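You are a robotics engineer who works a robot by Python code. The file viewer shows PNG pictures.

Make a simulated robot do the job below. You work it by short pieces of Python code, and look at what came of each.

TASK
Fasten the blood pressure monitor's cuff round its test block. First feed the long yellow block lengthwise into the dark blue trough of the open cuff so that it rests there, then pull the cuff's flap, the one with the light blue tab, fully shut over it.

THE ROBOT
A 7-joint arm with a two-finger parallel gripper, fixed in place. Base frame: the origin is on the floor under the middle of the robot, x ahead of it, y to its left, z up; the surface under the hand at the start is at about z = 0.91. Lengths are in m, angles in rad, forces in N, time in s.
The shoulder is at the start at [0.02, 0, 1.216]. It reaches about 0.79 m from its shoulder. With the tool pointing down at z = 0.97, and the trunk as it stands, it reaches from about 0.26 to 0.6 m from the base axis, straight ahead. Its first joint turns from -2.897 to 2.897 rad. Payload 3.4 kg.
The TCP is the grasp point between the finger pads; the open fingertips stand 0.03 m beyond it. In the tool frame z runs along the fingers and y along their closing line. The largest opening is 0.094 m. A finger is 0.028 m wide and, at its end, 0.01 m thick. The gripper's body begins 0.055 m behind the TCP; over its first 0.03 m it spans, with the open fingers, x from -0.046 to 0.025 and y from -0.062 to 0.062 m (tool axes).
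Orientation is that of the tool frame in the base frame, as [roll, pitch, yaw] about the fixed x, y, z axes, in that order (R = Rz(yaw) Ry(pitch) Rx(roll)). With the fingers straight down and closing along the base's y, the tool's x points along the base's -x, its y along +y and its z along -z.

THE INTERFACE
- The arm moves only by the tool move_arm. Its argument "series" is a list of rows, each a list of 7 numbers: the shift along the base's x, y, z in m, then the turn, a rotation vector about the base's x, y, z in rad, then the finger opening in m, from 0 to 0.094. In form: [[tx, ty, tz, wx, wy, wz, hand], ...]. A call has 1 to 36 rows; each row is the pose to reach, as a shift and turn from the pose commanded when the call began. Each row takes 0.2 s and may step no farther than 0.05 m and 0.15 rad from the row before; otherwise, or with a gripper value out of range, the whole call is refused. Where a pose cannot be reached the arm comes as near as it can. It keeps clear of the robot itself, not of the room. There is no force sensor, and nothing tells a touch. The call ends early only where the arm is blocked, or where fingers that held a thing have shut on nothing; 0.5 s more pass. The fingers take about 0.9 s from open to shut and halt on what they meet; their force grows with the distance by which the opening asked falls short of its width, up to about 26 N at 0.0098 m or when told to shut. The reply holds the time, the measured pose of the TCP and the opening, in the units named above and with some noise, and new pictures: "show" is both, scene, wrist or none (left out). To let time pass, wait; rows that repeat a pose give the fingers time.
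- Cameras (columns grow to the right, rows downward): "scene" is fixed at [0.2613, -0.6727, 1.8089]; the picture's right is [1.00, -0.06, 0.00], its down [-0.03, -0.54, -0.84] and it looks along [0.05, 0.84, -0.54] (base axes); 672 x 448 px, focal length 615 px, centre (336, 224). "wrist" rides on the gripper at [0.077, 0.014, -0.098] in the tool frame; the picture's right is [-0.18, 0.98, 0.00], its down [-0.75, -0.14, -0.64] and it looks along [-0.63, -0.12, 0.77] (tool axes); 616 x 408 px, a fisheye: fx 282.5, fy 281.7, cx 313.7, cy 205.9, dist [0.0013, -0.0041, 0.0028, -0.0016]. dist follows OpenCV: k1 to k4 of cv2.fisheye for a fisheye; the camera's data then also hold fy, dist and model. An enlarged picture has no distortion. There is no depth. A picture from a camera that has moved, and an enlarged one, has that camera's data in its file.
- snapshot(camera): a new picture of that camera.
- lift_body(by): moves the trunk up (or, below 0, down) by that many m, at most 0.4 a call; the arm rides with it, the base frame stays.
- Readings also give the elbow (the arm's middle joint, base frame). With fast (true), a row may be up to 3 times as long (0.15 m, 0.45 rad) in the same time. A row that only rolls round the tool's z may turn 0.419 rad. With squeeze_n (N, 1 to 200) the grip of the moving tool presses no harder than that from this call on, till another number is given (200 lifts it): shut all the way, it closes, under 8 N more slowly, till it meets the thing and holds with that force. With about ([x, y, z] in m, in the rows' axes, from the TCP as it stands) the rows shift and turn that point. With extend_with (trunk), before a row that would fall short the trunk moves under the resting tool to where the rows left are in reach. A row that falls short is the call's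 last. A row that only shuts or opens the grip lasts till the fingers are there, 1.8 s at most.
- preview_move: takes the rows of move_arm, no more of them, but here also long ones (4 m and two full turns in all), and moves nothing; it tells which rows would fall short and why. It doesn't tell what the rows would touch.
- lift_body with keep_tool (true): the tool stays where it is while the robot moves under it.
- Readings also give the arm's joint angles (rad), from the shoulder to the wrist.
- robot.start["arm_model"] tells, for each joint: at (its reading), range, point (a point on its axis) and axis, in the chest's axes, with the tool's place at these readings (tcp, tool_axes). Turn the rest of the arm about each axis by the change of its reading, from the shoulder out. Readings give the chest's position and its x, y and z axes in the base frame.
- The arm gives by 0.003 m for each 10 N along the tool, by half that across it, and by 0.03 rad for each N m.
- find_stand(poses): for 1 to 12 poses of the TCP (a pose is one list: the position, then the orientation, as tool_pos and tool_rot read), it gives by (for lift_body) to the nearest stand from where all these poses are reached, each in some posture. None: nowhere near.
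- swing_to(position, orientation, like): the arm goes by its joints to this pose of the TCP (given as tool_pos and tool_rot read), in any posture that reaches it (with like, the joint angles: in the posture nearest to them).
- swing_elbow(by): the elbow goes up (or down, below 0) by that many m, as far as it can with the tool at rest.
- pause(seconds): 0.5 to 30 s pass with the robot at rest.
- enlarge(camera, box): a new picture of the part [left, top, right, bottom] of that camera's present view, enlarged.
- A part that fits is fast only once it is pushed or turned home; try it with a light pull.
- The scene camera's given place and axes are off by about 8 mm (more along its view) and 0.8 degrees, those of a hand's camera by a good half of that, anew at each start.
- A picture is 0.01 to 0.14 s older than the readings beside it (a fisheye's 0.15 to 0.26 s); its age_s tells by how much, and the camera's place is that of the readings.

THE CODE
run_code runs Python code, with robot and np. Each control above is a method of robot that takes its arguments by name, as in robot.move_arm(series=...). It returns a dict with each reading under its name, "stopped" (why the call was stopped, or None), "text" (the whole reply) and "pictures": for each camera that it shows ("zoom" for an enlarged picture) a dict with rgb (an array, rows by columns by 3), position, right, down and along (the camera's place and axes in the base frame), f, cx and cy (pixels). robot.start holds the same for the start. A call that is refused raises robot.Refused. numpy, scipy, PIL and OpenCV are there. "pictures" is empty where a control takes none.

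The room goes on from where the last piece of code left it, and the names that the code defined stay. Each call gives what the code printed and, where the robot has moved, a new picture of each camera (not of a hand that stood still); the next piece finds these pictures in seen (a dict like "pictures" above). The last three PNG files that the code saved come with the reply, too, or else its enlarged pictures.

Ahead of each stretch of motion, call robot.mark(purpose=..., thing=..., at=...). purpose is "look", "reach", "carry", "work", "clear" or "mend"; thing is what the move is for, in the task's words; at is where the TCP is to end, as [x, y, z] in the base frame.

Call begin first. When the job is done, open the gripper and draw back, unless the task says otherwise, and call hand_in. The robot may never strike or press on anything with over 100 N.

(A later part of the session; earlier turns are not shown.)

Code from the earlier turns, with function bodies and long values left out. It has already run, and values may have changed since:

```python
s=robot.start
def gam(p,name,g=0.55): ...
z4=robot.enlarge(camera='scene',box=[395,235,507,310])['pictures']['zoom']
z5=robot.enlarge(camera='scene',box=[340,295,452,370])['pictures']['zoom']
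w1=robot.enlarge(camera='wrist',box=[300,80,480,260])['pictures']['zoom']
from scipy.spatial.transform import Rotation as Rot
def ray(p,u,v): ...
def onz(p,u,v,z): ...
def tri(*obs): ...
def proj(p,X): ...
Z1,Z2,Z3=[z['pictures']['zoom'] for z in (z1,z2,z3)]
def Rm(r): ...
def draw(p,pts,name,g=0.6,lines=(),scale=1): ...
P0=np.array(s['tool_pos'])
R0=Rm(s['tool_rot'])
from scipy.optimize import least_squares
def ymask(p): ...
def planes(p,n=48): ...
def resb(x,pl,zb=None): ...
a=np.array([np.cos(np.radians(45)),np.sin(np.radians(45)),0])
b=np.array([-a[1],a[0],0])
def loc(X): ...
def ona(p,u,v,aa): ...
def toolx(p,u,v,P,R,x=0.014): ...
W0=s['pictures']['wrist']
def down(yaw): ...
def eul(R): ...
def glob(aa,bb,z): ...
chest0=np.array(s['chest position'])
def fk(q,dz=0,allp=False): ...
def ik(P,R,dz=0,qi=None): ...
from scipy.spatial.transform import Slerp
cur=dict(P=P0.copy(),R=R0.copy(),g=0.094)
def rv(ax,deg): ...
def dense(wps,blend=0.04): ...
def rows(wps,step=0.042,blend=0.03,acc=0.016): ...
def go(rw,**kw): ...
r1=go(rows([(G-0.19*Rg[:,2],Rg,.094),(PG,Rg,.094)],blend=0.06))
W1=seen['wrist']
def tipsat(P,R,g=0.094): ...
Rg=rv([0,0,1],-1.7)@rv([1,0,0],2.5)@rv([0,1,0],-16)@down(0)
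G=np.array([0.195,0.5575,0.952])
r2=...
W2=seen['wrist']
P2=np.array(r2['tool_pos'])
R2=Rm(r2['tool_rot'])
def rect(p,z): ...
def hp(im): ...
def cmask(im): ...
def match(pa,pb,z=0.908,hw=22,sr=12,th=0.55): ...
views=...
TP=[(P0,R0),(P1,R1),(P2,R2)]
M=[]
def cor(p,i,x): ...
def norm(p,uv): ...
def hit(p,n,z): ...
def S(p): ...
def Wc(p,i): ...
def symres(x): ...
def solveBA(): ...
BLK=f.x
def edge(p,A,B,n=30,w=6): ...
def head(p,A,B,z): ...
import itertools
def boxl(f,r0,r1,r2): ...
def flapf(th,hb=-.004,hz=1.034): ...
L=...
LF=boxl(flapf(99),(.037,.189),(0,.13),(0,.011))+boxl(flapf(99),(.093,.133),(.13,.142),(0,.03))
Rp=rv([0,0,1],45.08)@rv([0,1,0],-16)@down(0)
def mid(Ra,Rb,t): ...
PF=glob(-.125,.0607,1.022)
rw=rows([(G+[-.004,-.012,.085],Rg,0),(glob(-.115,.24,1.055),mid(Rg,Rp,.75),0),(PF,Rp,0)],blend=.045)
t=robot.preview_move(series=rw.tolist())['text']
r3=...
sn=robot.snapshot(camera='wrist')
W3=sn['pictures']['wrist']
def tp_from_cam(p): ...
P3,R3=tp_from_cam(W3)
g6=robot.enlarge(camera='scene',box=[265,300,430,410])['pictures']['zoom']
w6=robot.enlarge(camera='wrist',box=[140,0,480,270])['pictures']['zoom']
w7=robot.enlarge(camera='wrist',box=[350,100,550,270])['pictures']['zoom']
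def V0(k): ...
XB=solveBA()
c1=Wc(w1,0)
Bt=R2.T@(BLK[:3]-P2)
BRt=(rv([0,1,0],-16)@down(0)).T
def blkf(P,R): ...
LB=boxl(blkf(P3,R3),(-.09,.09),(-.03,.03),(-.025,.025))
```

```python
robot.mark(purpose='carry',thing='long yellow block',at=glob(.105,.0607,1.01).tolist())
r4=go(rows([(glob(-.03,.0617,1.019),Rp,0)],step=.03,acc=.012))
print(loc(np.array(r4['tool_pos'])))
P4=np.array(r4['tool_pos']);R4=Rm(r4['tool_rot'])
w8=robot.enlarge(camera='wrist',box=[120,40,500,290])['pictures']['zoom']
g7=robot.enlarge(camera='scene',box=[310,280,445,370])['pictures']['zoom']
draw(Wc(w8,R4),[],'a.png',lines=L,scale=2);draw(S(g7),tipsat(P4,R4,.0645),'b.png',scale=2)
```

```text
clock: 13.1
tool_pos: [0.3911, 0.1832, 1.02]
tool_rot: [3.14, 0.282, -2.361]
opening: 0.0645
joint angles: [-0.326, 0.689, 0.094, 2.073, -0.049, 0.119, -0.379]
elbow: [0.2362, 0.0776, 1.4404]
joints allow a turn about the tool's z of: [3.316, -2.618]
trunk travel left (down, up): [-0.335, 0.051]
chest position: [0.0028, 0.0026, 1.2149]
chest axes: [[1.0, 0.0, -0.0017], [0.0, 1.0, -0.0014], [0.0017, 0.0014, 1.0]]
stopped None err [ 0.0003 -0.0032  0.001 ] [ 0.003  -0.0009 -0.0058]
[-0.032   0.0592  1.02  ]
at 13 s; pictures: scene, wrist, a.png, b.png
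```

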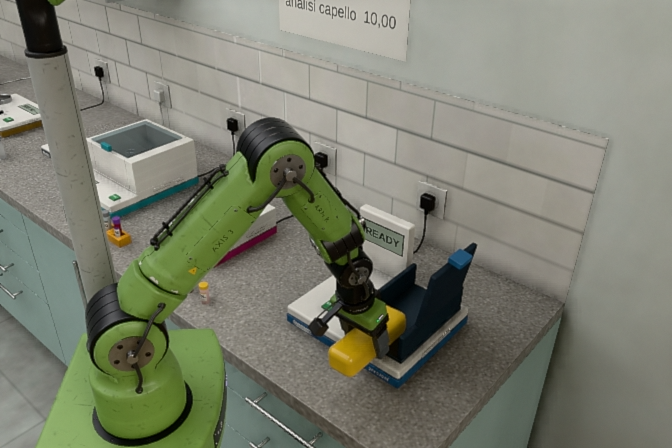

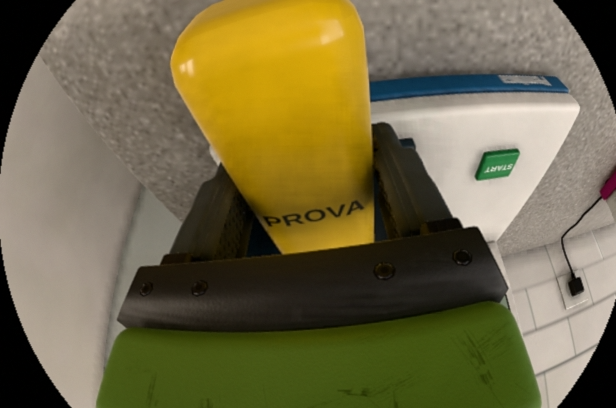

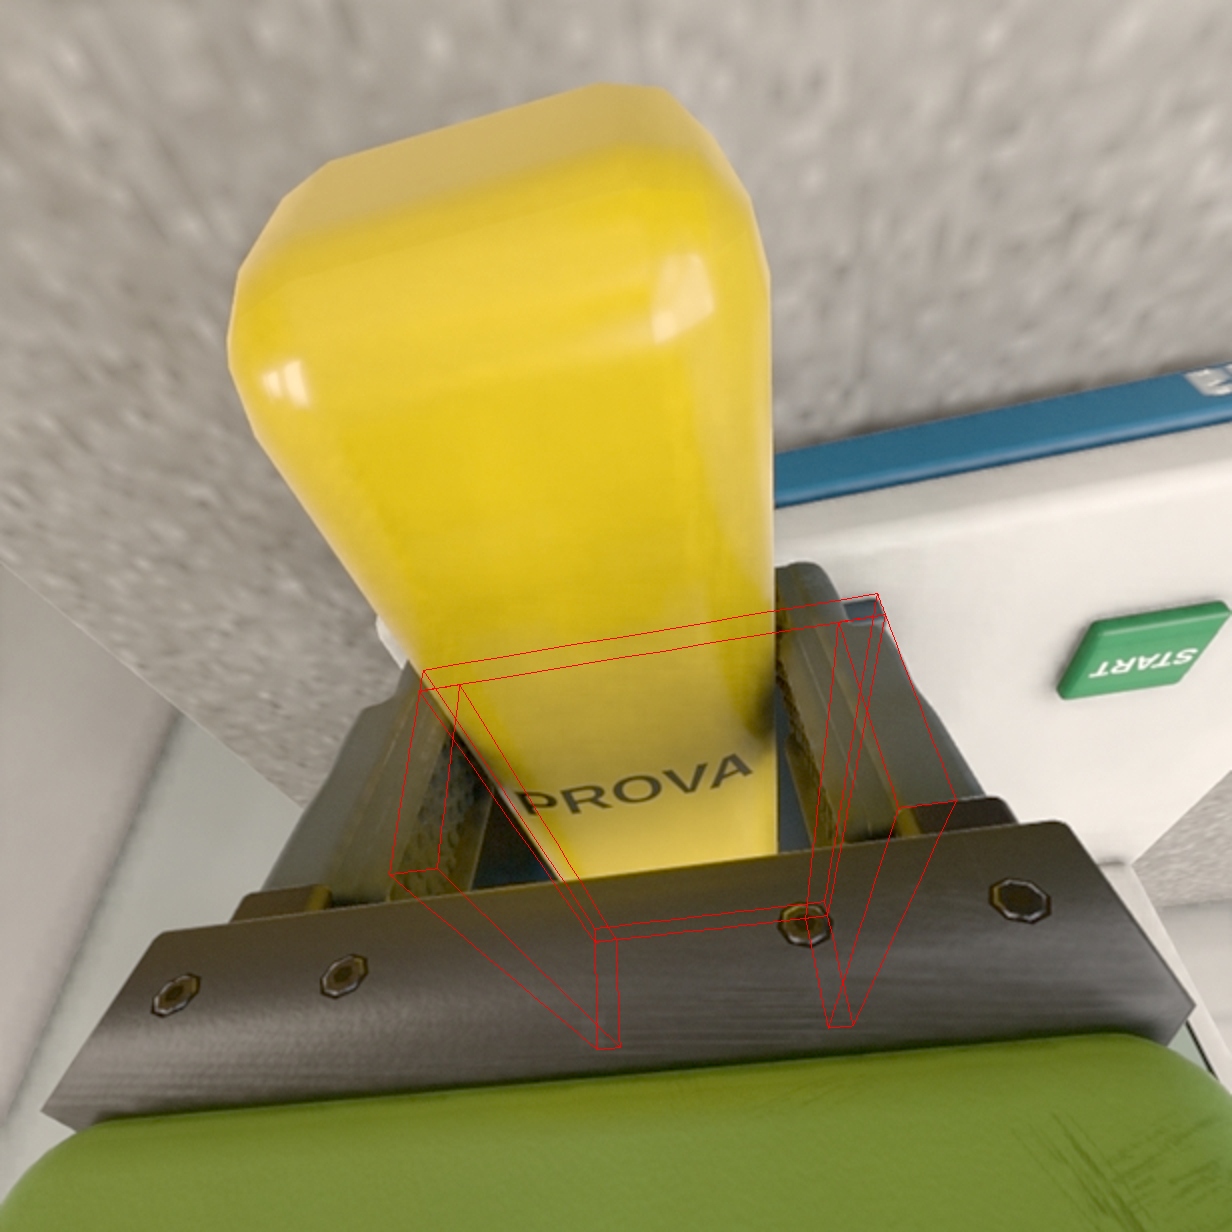

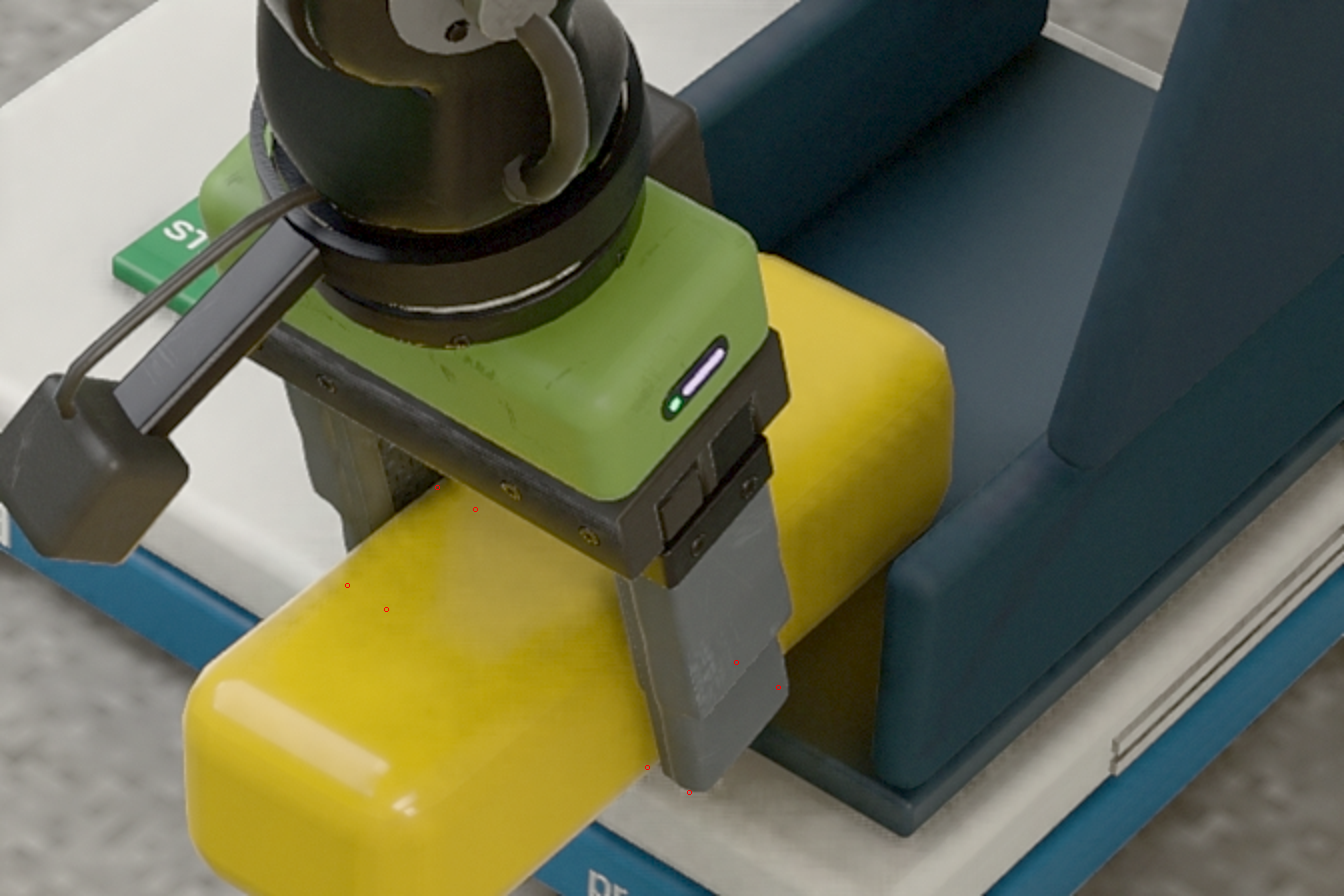

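```python
def camtcp(p):
    _,R=tp_from_cam(p);return p['position']-R@np.array([.0756,.0146,-.0978])
print('cam-based',loc(camtcp(w8)))
bb=0.0617+np.clip(0.0605-0.5*(loc(camtcp(w8))[1]+loc(P4)[1]),-.002,.002);print(bb)
robot.mark(purpose='carry',thing='long yellow block',at=glob(.106,bb,1.009).tolist())
r5=go(rows([(glob(-.01,bb,1.018),Rp,0),(glob(.106,bb,1.017),Rp,0),(glob(.106,bb,1.009),Rp,0)],step=.022,acc=.007,blend=.004))
P5=np.array(r5['tool_pos']);R5=Rm(r5['tool_rot']);print(loc(P5))
w9=robot.enlarge(camera='wrist',box=[120,0,500,290])['pictures']['zoom'];print(loc(camtcp(w9)))
g8=robot.enlarge(camera='scene',box=[335,265,485,365])['pictures']['zoom']
draw(Wc(w9,R5),[],'a.png',lines=L,scale=2);draw(S(g8),[],'b.png',scale=2)
```

```text
cam-based [-0.0328  0.0604  1.0188]
0.06240749144355718
clock: 15.3
tool_pos: [0.4877, 0.2807, 1.0136]
tool_rot: [3.138, 0.284, -2.361]
opening: 0.0645
joint angles: [-0.445, 0.965, 0.119, 1.41, 0.017, 0.496, -0.295]
elbow: [0.2772, 0.1255, 1.3693]
joints allow a turn about the tool's z of: [4.189, -3.491]
trunk travel left (down, up): [-0.335, 0.051]
chest position: [0.0026, 0.0027, 1.215]
chest axes: [[1.0, 0.0, -0.0015], [0.0, 1.0, -0.0015], [0.0015, 0.0015, 1.0]]
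stopped None err [ 0.0013 -0.0024  0.0046] [ 0.0058 -0.0009 -0.0052]
[0.1052 0.0598 1.0136]
[0.1038 0.0608 1.0119]
at 15 s; pictures: scene, wrist, a.png, b.png
```

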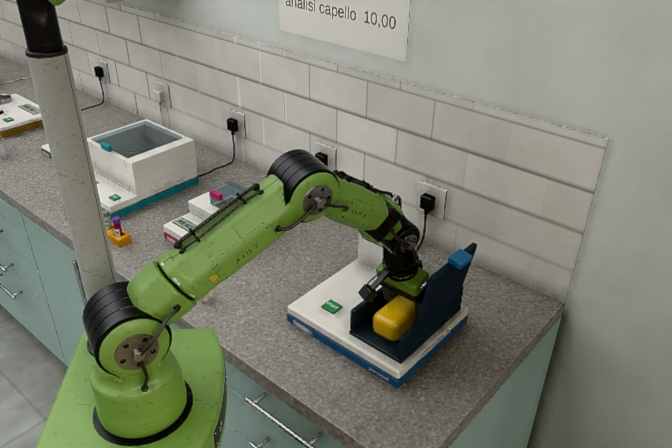

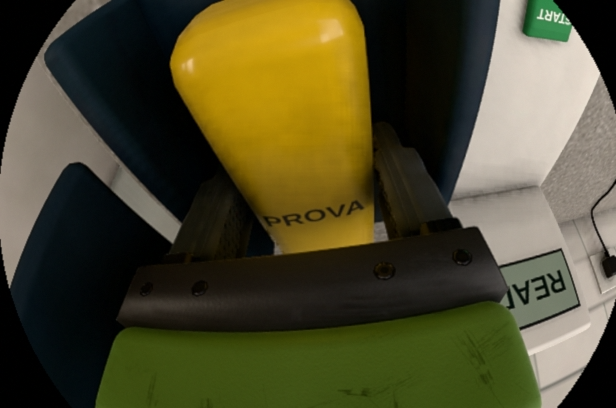

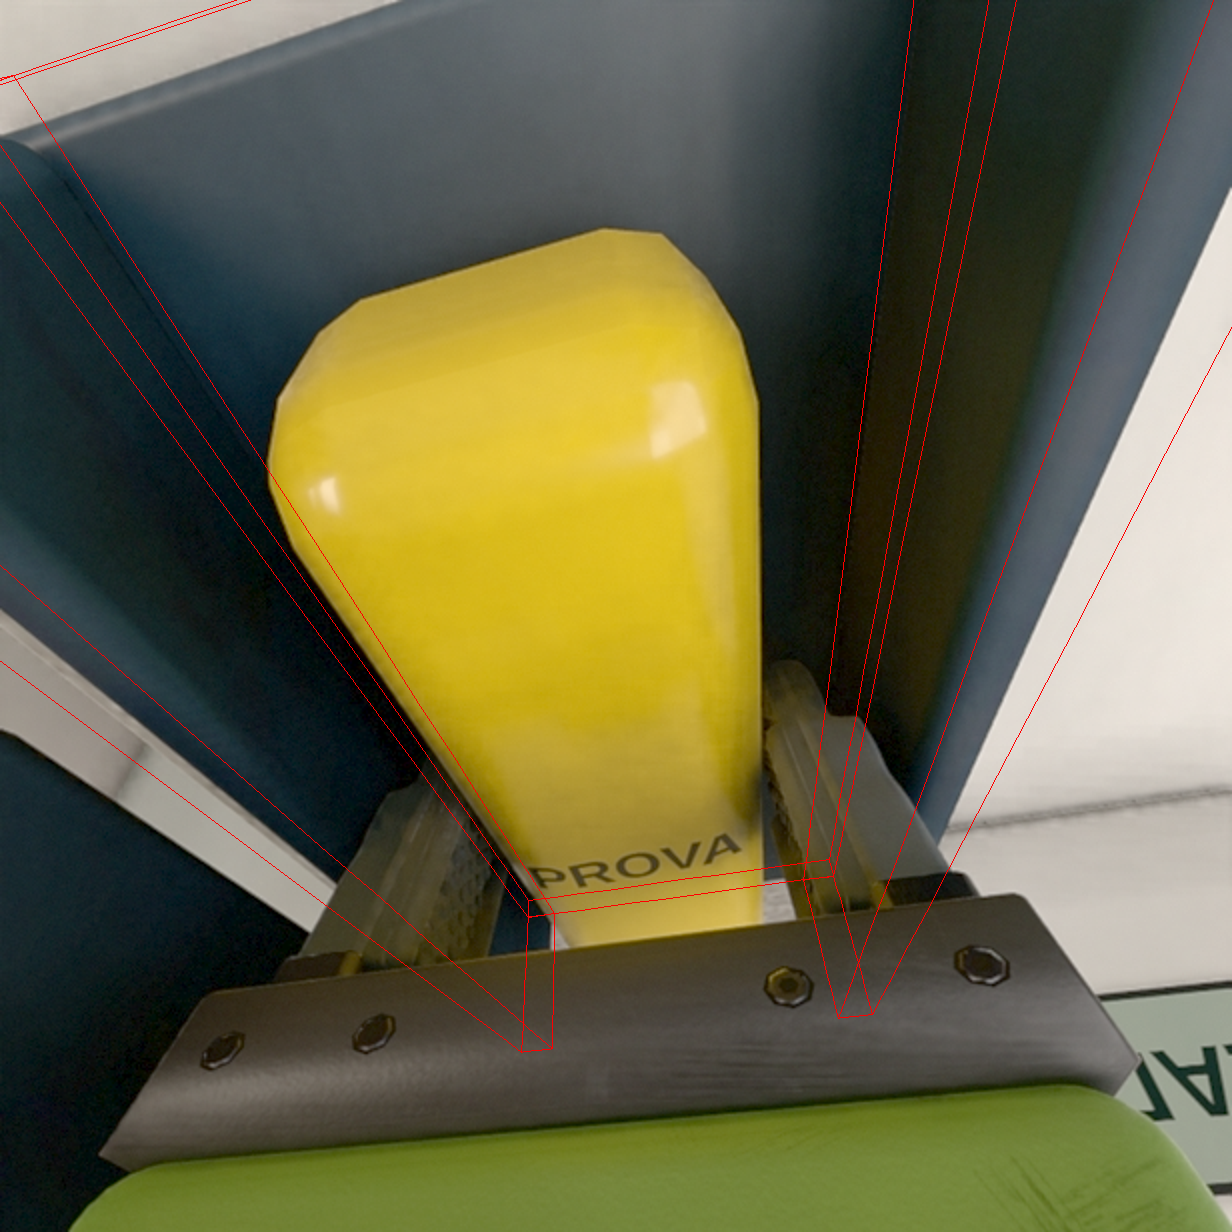

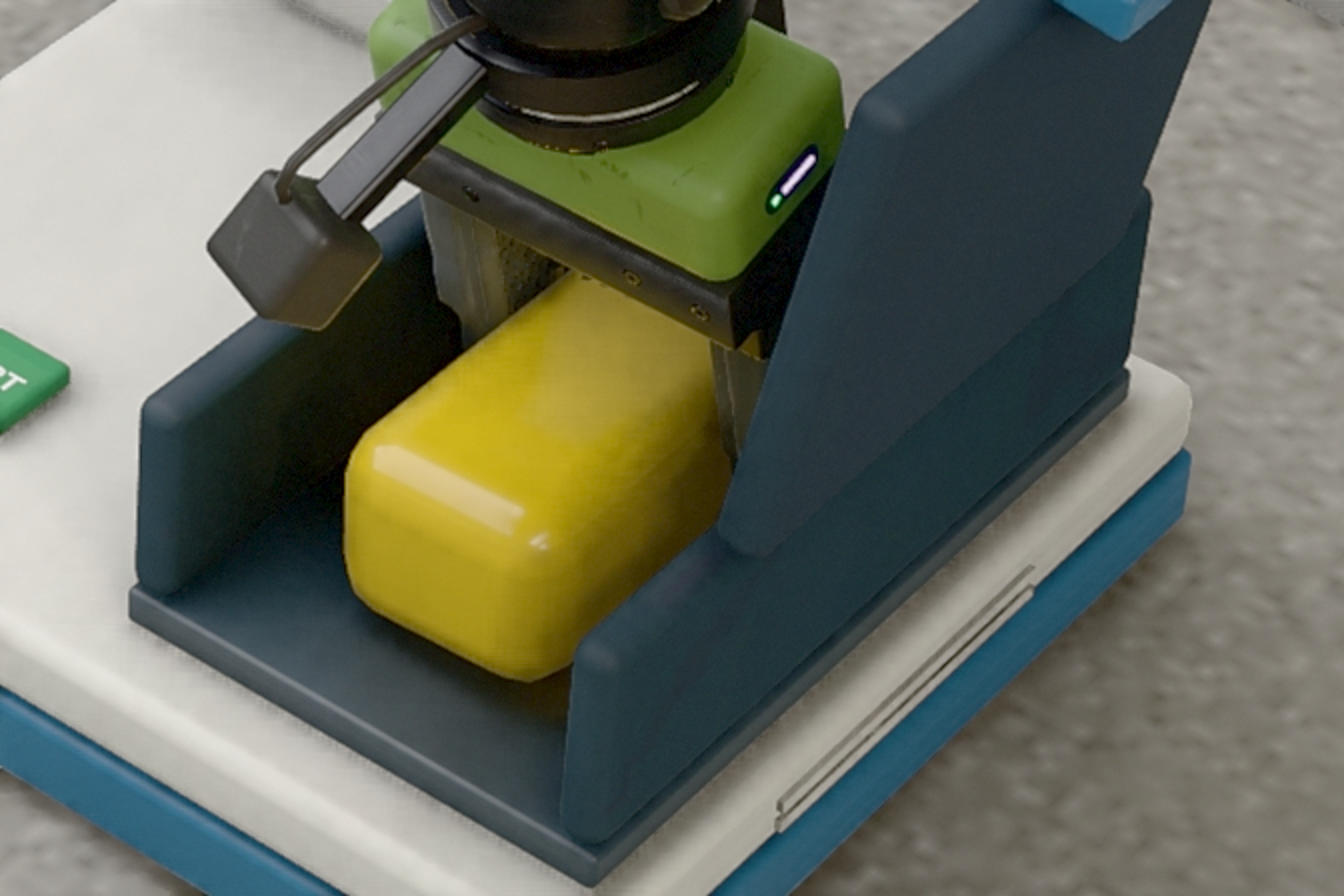

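```python
w10=robot.enlarge(camera='wrist',box=[10,90,190,290])['pictures']['zoom']
w11=robot.enlarge(camera='wrist',box=[20,0,200,180])['pictures']['zoom']
z7=robot.enlarge(camera='scene',box=[395,235,507,310])['pictures']['zoom']
print('flap moved?',np.abs(z7['rgb'][:230,300:500].astype(float)-z4['rgb'][:230,300:500]).mean())
draw(Wc(w10,R5),[],'a.png',lines=L+LF,scale=2);draw(Wc(w11,R5),[],'b.png',lines=L+LF,scale=2);draw(S(z7),[],'c.png',lines=LF,scale=2)
```

```text
flap moved? 1.7302826086956522
at 15 s; pictures: a.png, b.png, c.png
```

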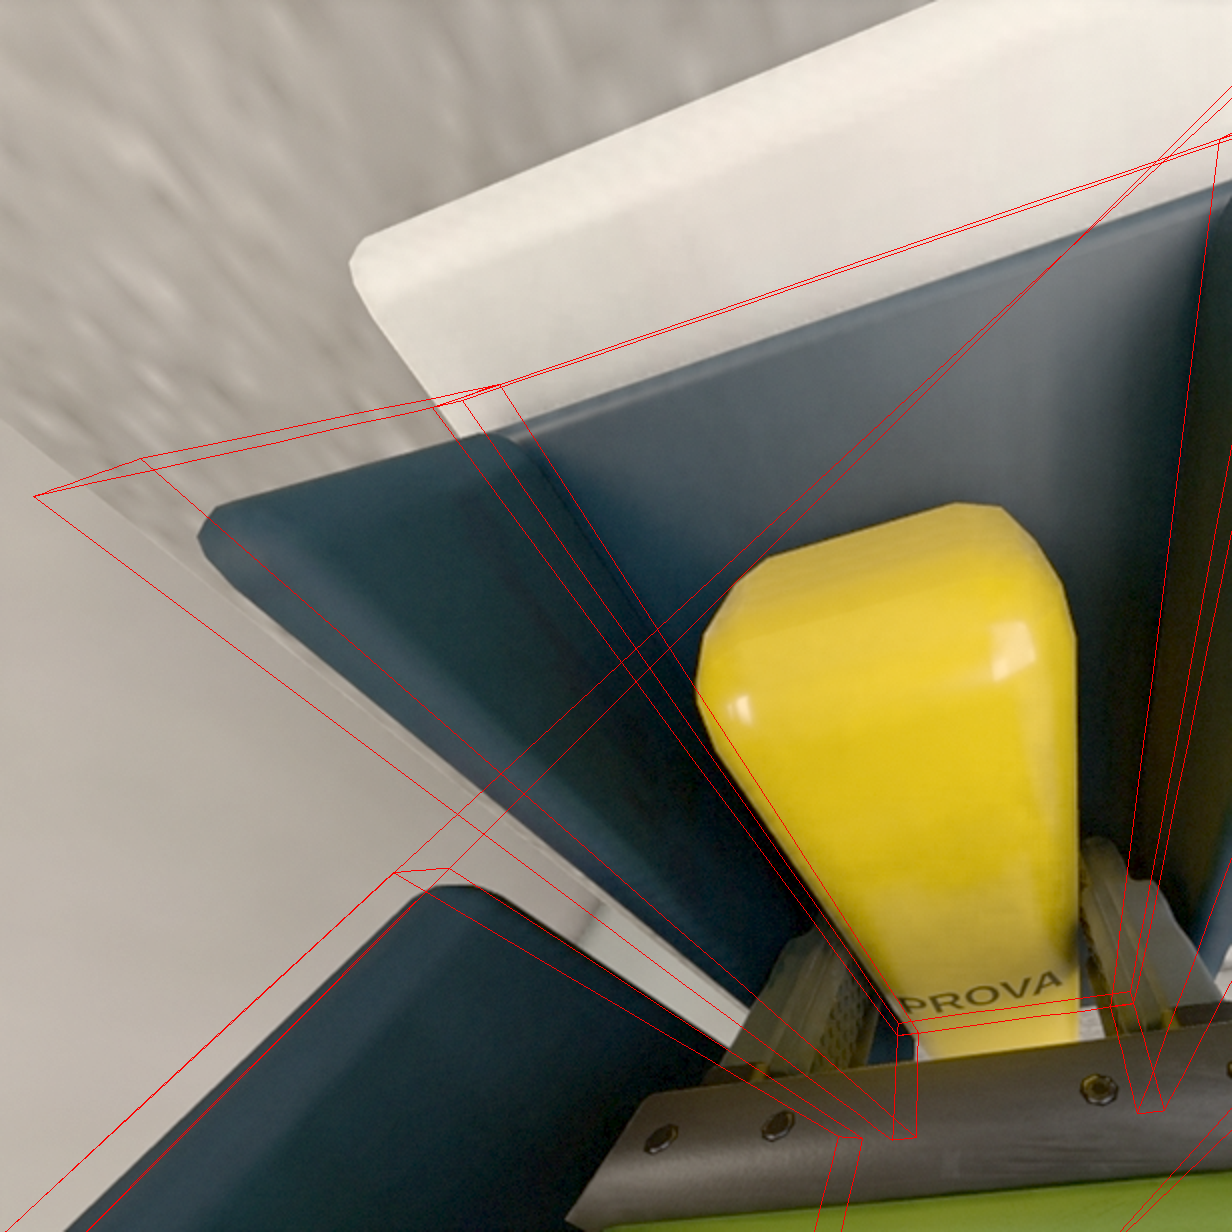

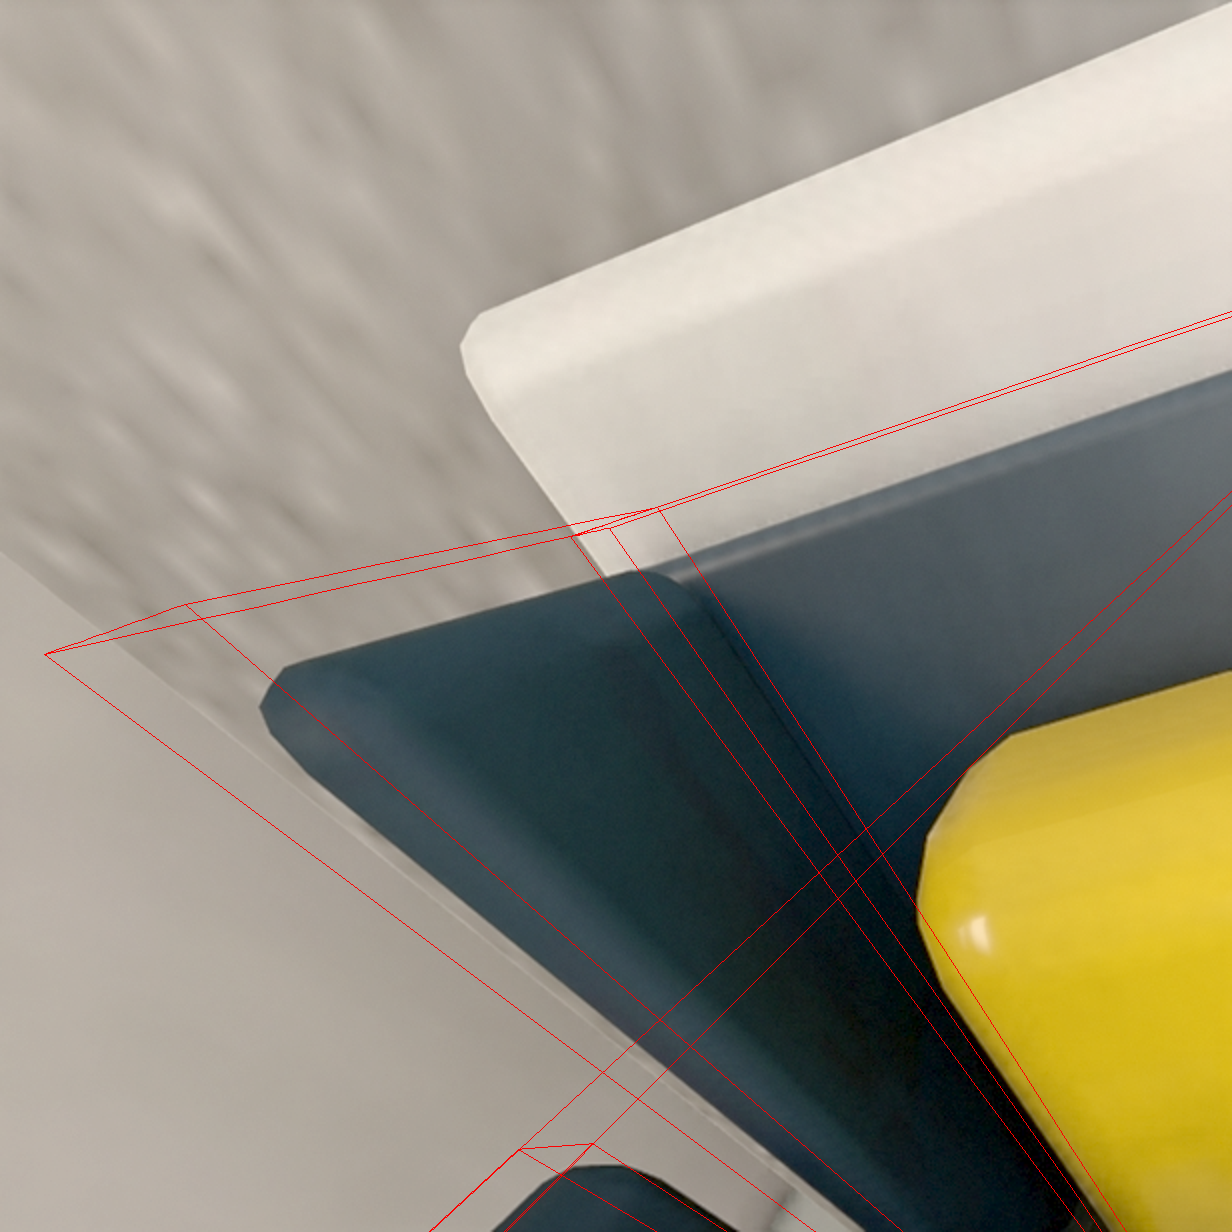

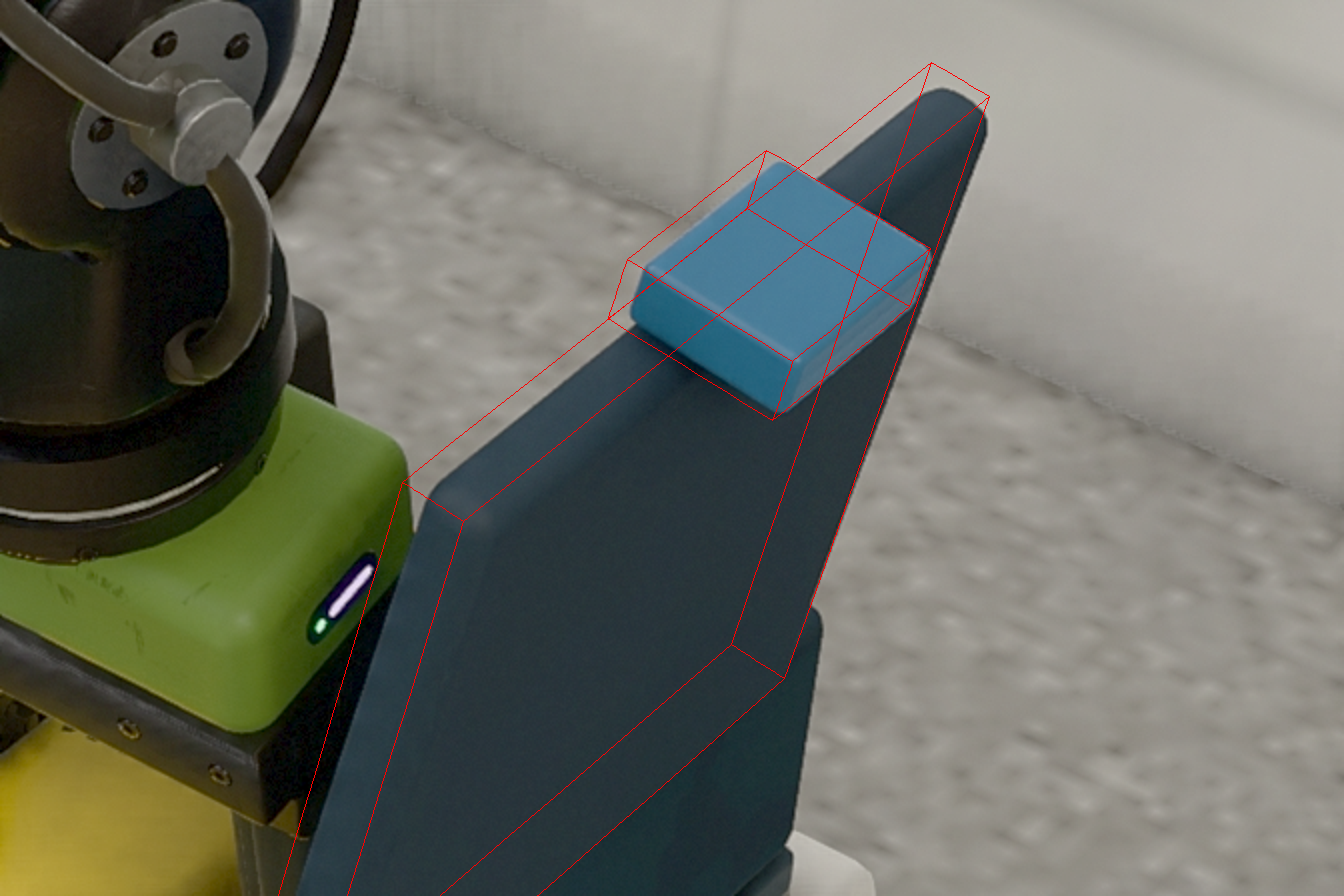

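```python
names='ac bc hl hw zf zw tw hb hz th Lf wf tf tt ht wt rr'.split()
x0=np.array([.114,.060,.11,.064,.969,1.024,.012,-.01,1.033,99,.13,.075,.012,.012,.024,.02,.004])
sg=np.array([.01,.01,.01,.01,.003,.01,.002,.01,.01,3,.01,.01,.002,.002,.005,.003,.001])
def parts(x,th=None):
    m=dict(zip(names,x));E=np.array([a,b,[0,0,1]]).T;F=rv(a,m['th'] if th is None else th)@E;H=glob(m['ac'],m['hb'],m['hz'])
    wz=(m['zf']+m['zw'])/2;wh=[m['hl'],m['tw']/2,(m['zw']-m['zf'])/2]
    return dict(floor=(glob(m['ac'],m['bc'],m['zf']-.004),E,[m['hl'],m['hw'],.004],.0015),
      L=(glob(m['ac'],m['bc']+m['hw']-.006,wz),E,wh,m['rr']),R=(glob(m['ac'],m['bc']-m['hw']+.006,wz),E,wh,m['rr']),
      flap=(H+F@[0,m['Lf']/2,0],F,[m['wf'],m['Lf']/2,m['tf']/2],m['rr']),
      tab=(H+F@[0,m['Lf']+m['tt']/2,(m['ht']-.006)/2],F,[m['wt'],m['tt']/2,(m['ht']+.006)/2],.002))
def sdf(pt,X):
    c,E,h,r=pt;q=np.abs((X-c)@E)-(np.array(h)-r);return np.linalg.norm(np.maximum(q,0),axis=-1)+np.minimum(q.max(-1),0)-r
def raymin(pt,o,d):
    lo=np.zeros(len(d));hi=np.full(len(d),2.)
    for _ in range(32):
        m1=lo+(hi-lo)/3;m2=hi-(hi-lo)/3;c=sdf(pt,o+d*m1[:,None])<sdf(pt,o+d*m2[:,None]);hi=np.where(c,m2,hi);lo=np.where(c,lo,m1)
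    return sdf(pt,o+d*lo[:,None])
OB=[(S(z5),0,dict(L=[(131,200),(126,380),(150,163),(350,10)],floor=[(114,445),(130,474),(720,824),(750,815),(1300,265)],R=[(708,530),(694,720),(740,470),(880,352)],flap=[(905,330),(1000,20),(925,383)])),
(S(z4),0,dict(flap=[(300,880),(420,520),(450,472),(630,332),(830,172),(915,100),(945,88),(987,125),(960,215),(830,560)],tab=[(645,268),(700,221),(765,168),(800,170),(910,237),(932,255),(632,312),(660,338),(770,405),(783,413),(810,394),(910,310)],L=[(20,482),(200,345),(262,380),(245,560)],R=[(822,630),(795,820)])),
(Wc(w1,0),1,dict(flap=[(250,900),(247,1080),(300,812),(560,960),(590,1020)],R=[(220,740),(600,963),(186,690),(645,930)],floor=[(200,602),(400,362),(440,367),(580,465)])),
(Wc(w10,R5),2,dict(R=[(250,497),(440,443),(198,537),(260,604),(700,968)],floor=[(600,394),(1150,208)],flap=[(380,929),(100,1197),(450,886),(560,936),(700,1028)])),
(Wc(w9,R5),2,dict(L=[(1200,258),(980,765)],R=[(20,625),(300,855)]))]
def fitcuff():
    nv=max(o[1] for o in OB)+1;sv=np.r_[[.002]*3,[.0015]*3,[.001]*3*(nv-2)];n=len(x0)
    def res(y):
        P=parts(y[:n]);r=[(y[:n]-x0)/sg,y[n:]/sv]
        for p,i,D in OB:
            for k,uv in D.items():
                d=norm(p,np.array(uv)/2)@np.array([p['right'],p['down'],p['along']]);r.append(raymin(P[k],p['position']+y[n+3*i:n+3*i+3],d)/.0004)
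        return np.concatenate(r)
    f=least_squares(res,np.r_[x0,np.zeros(3*nv)],x_scale=np.r_[sg,sv],diff_step=None,jac=lambda y:np.stack([(res(y+e)-res(y-e))/(2*e.sum()) for e in np.diag(np.r_[sg,sv]*.02)],1),loss='soft_l1',max_nfev=15)
    print({k:round(float(v),4) for k,v in zip(names,f.x)},f.x[n:],np.std(f.fun));return f.x[:n],f.x[n:].reshape(-1,3)
XC,DV=fitcuff()
```

```text
{'ac': 0.1151, 'bc': 0.0604, 'hl': 0.1108, 'hw': 0.0652, 'zf': 0.9659, 'zw': 1.0237, 'tw': 0.0108, 'hb': -0.0092, 'hz': 1.0318, 'th': 99.7555, 'Lf': 0.1302, 'wf': 0.0762, 'tf': 0.0122, 'tt': 0.0131, 'ht': 0.0232, 'wt': 0.0194, 'rr': 0.005} [-0.      0.0002 -0.0001 -0.0016  0.0009 -0.0004  0.0006 -0.0005  0.0006] 1.408525272398672
at 15 s; pictures: none, as the robot has not moved
```

```python
def grid(*rs):return np.array(list(itertools.product(*[np.linspace(lo,hi,max(2,int((hi-lo)/.008)+1)) for lo,hi in rs])))
def hand(g):
    return dict(f=np.vstack([grid((-.014,.014),sorted((sn*g/2,sn*(g/2+t))),zr) for sn in(-1,1) for t,zr in((.01,(0,.03)),(.0155,(-.055,.003)))]),
      body=np.vstack([grid((-.025,.025),(-.06,.06),(-.105,-.055)),grid((-.046,-.025),(-.03,.03),(-.12,-.07)),grid((-.04,.04),(-.05,.05),(-.25,-.105))]),
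      cam=grid((.072,.112),(-.005,.036),(-.135,-.088)))
E3=np.array([a,b,[0,0,1]]).T
def world(th=None):
    P=parts(XC,th);P['block']=(glob(.113,.06,.995),E3,[.09,.032,.026],.01);P['disp']=(glob(.215,.21,1.04),E3,[.025,.075,.085],.002);P['base']=(glob(.113,.135,.935),E3,[.127,.152,.026],.002);return P
def clear(P,R,g,th=None):
    Wd=world(th);return {k:min((round(float(sdf(pt,P+X@R.T).min()),4),n) for n,pt in Wd.items()) for k,X in hand(g).items()}
def check(rw):
    for r in rw:
        P=cur['P']+r[:3];print(loc(P),round(r[6],3),clear(P+off,Rot.from_rotvec(r[3:6]).as_matrix()@cur['R'],r[6]))
off=np.array([.0003,-.0025,.001])
HG=glob(.115,-.0092,1.0318);phi=46
Re=rv([0,0,1],45.08)@rv([0,1,0],-phi)@down(0)
def tabpose(th,r=.1365,h=.040,da=-.011):
    Rr=rv(a,th);return HG+Rr@(da*a+r*b+[0,0,h]),Rr@Re
PT,RT=tabpose(99.8);PP=PT-0.04*RT[:,2];print(loc(PT),loc(PP))
cur['g']=.070
wp=[(glob(.092,bb,1.062),Rp,.070),(glob(.075,bb,1.095),Rp,.070),(glob(-.005,.03,1.14),mid(Rp,RT,.3),.058),(glob(-.01,-.065,1.155),mid(Rp,RT,.8),.045),(PP,RT,.04)]
rw=rows(wp,step=.04,acc=.012,blend=.03);rw=np.r_[[[0,0,0,0,0,0,.070]],rw]
check(rw);print(len(rw),robot.preview_move(series=rw.tolist())['text'])
def rel(P,R,g):return np.r_[P-cur['P'],Rot.from_matrix(R@cur['R'].T).as_rotvec(),g]
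full=np.r_[rw,[rel(*tabpose(t),.04) for t in(99.8,80,60,40,20,0)]]
print(robot.preview_move(series=full.tolist())['text'])
```

```text
[ 0.104  -0.0718  1.1595] [ 0.0752 -0.0992  1.1547]
[0.106  0.0624 1.009 ] 0.07 {'f': (0.0025, 'block'), 'body': (0.0075, 'flap'), 'cam': (0.0531, 'L')}
[0.1029 0.0624 1.0206] 0.07 {'f': (0.0025, 'block'), 'body': (0.0094, 'flap'), 'cam': (0.0643, 'L')}
[0.0966 0.0624 1.0437] 0.07 {'f': (0.0026, 'block'), 'body': (0.0134, 'flap'), 'cam': (0.0817, 'flap')}
[0.0836 0.0622 1.0771] 0.07 {'f': (0.0193, 'flap'), 'body': (0.0187, 'flap'), 'cam': (0.0931, 'flap')}
[0.0613 0.0569 1.1027] 0.068 {'f': (0.0197, 'flap'), 'body': (0.0142, 'flap'), 'cam': (0.105, 'flap')}
[0.0435 0.0497 1.1127] 0.065 {'f': (0.0146, 'flap'), 'body': (0.003, 'flap'), 'cam': (0.1142, 'flap')}
[0.0258 0.0425 1.1227] 0.063 {'f': (0.0133, 'flap'), 'body': (0.0166, 'flap'), 'cam': (0.127, 'flap')}
[0.008  0.0353 1.1327] 0.06 {'f': (0.0236, 'flap'), 'body': (0.0373, 'flap'), 'cam': (0.1425, 'flap')}
[-0.0038  0.0262  1.1399] 0.058 {'f': (0.0294, 'flap'), 'body': (0.0519, 'flap'), 'cam': (0.153, 'flap')}
[-0.0058  0.014   1.1425] 0.056 {'f': (0.0273, 'flap'), 'body': (0.0569, 'flap'), 'cam': (0.154, 'flap')}
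[-0.0065  0.0013  1.1445] 0.054 {'f': (0.0251, 'flap'), 'body': (0.0616, 'flap'), 'cam': (0.1547, 'flap')}
[-0.0072 -0.0113  1.1465] 0.052 {'f': (0.0238, 'flap'), 'body': (0.0681, 'flap'), 'cam': (0.1564, 'flap')}
[-0.0078 -0.024   1.1485] 0.051 {'f': (0.0231, 'flap'), 'body': (0.0765, 'flap'), 'cam': (0.1586, 'flap')}
[-0.0085 -0.0366  1.1505] 0.049 {'f': (0.023, 'flap'), 'body': (0.0864, 'flap'), 'cam': (0.1614, 'flap')}
[-0.0092 -0.0492  1.1525] 0.047 {'f': (0.0214, 'flap'), 'body': (0.0977, 'flap'), 'cam': (0.1651, 'flap')}
[-0.0073 -0.0618  1.1543] 0.045 {'f': (0.0259, 'flap'), 'body': (0.1079, 'flap'), 'cam': (0.167, 'flap')}
[ 0.0114 -0.0736  1.1549] 0.044 {'f': (0.0255, 'flap'), 'body': (0.1054, 'flap'), 'cam': (0.1534, 'flap')}
[ 0.0369 -0.0838  1.1549] 0.042 {'f': (0.0206, 'flap'), 'body': (0.0953, 'flap'), 'cam': (0.1342, 'flap')}
[ 0.0561 -0.0915  1.1548] 0.041 {'f': (0.0265, 'flap'), 'body': (0.0898, 'flap'), 'cam': (0.121, 'flap')}
[ 0.0688 -0.0967  1.1548] 0.04 {'f': (0.0262, 'tab'), 'body': (0.0881, 'flap'), 'cam': (0.1131, 'flap')}
[ 0.0752 -0.0992  1.1547] 0.04 {'f': (0.0237, 'tab'), 'body': (0.0877, 'flap'), 'cam': (0.1094, 'flap')}
21 every row is in reach
every row is in reach
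at 15 s; pictures: scene, wrist
```

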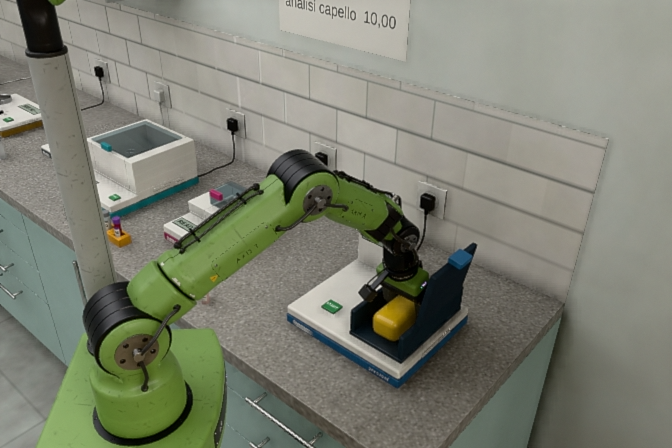

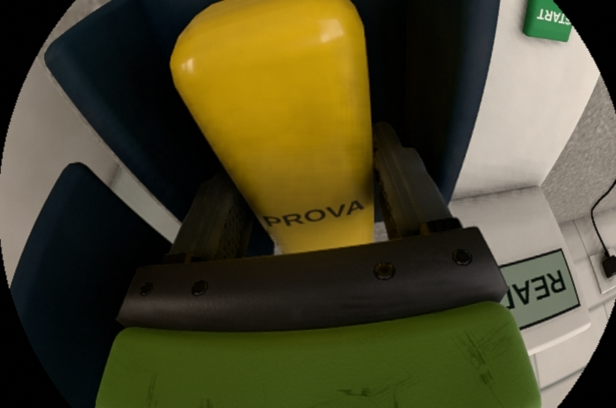

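```python
Rt1=rv([0,0,1],45.08)@rv([0,1,0],-22)@down(0)
PU=glob(.04,bb,1.11)
rwA=np.r_[[[0,0,0,0,0,0,.070]],rows([(glob(.092,bb,1.062),Rp,.070),(PU,Rt1,.070)],step=.035,acc=.012,blend=.02)]
sv=dict(cur);cur.update(P=PU,R=Rt1,g=.07)
rwB=rows([(glob(-.015,.025,1.14),mid(Rt1,RT,.25),.058),(glob(-.012,-.065,1.155),mid(Rt1,RT,.8),.045),(PP-off,RT,.04)],step=.042,acc=.015,blend=.03)
mn=min(min(v[0] for v in clear(cur['P']+r[:3]+off,Rot.from_rotvec(r[3:6]).as_matrix()@cur['R'],r[6]).values()) for r in rwB);print('least clearance',mn)
cur.update(sv)
if mn>0.012:
    robot.mark(purpose='clear',thing='long yellow block',at=PU.tolist())
    r6=go(rwA)
    if r6['stopped'] is None and r6['opening']>.068:
        robot.mark(purpose='reach',thing="light blue tab of the cuff's flap",at=PT.tolist())
        r7=go(rwB)
```

```text
least clearance 0.0187
clock: 17.3
tool_pos: [0.4383, 0.2366, 1.1118]
tool_rot: [3.141, 0.38, -2.354]
opening: 0.0696
joint angles: [-0.351, 0.583, 0.138, 1.808, -0.051, 0.393, -0.305]
elbow: [0.2092, 0.0742, 1.4684]
joints allow a turn about the tool's z of: [3.491, -2.793]
trunk travel left (down, up): [-0.335, 0.051]
chest position: [0.0023, 0.0024, 1.215]
chest axes: [[1.0, 0.0, -0.0012], [0.0, 1.0, -0.0013], [0.0012, 0.0013, 1.0]]
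stopped None err [-0.0015  0.0002  0.0018] [-0.0024  0.0032  0.001 ]
clock: 21.9
tool_pos: [0.5769, 0.1475, 1.1537]
tool_rot: [1.45, -0.121, 3.134]
opening: 0.0395
joint angles: [0.353, 1.782, 1.426, 0.56, -0.747, 1.293, 0.595]
elbow: [0.3274, -0.0779, 1.1433]
joints allow a turn about the tool's z of: [3.665, -3.665]
trunk travel left (down, up): [-0.335, 0.051]
chest position: [0.0037, 0.0005, 1.2153]
chest axes: [[1.0, 0.0, -0.0021], [0.0, 1.0, -0.0005], [0.0021, 0.0005, 1.0]]
stopped None err [-0.0018 -0.002  -0.    ] [ 0.0004 -0.0008  0.0026]
at 22 s; pictures: scene, wrist
```

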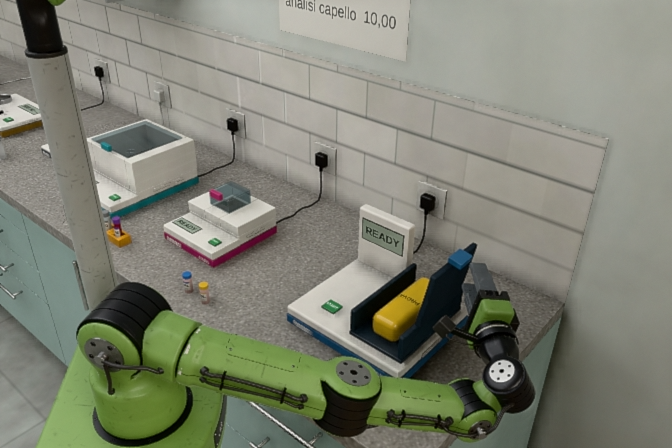

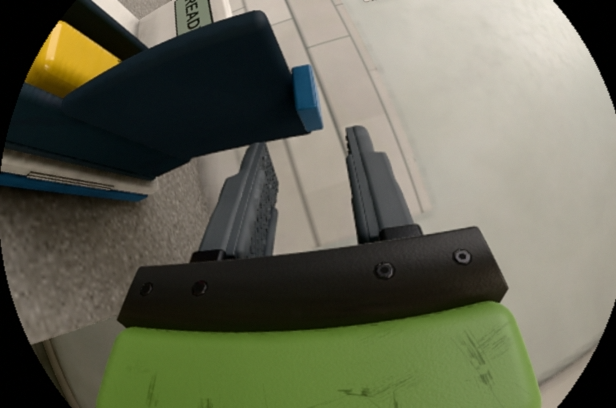

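```python
P7=np.array(r7['tool_pos']);R7=Rm(r7['tool_rot'])
def plines(P,ks):
    out=[]
    for k in ks:
        c,E,h,_=P[k];out+=boxl(lambda x,y,z:c+E@np.array([x,y,z]),*[(-v,v) for v in h])
    return out
w12=robot.enlarge(camera='wrist',box=[200,0,400,200])['pictures']['zoom']
g9=robot.enlarge(camera='scene',box=[405,235,517,310])['pictures']['zoom']
g10=robot.enlarge(camera='scene',box=[335,230,495,375])['pictures']['zoom']
print(P7,camtcp(w12),PP)
LL=plines(parts(XC),['flap','tab'])
draw(Wc(w12,R7),tipsat(camtcp(w12),R7,.0395),'a.png',lines=LL,scale=2);draw(S(g9),tipsat(P7,R7,.0395),'b.png',lines=LL,scale=2);draw(g10,[],'c.png')
```

```text
[0.5769 0.1475 1.1537] [0.5768 0.1467 1.1539] [0.579  0.147  1.1547]
at 22 s; pictures: a.png, b.png, c.png
```

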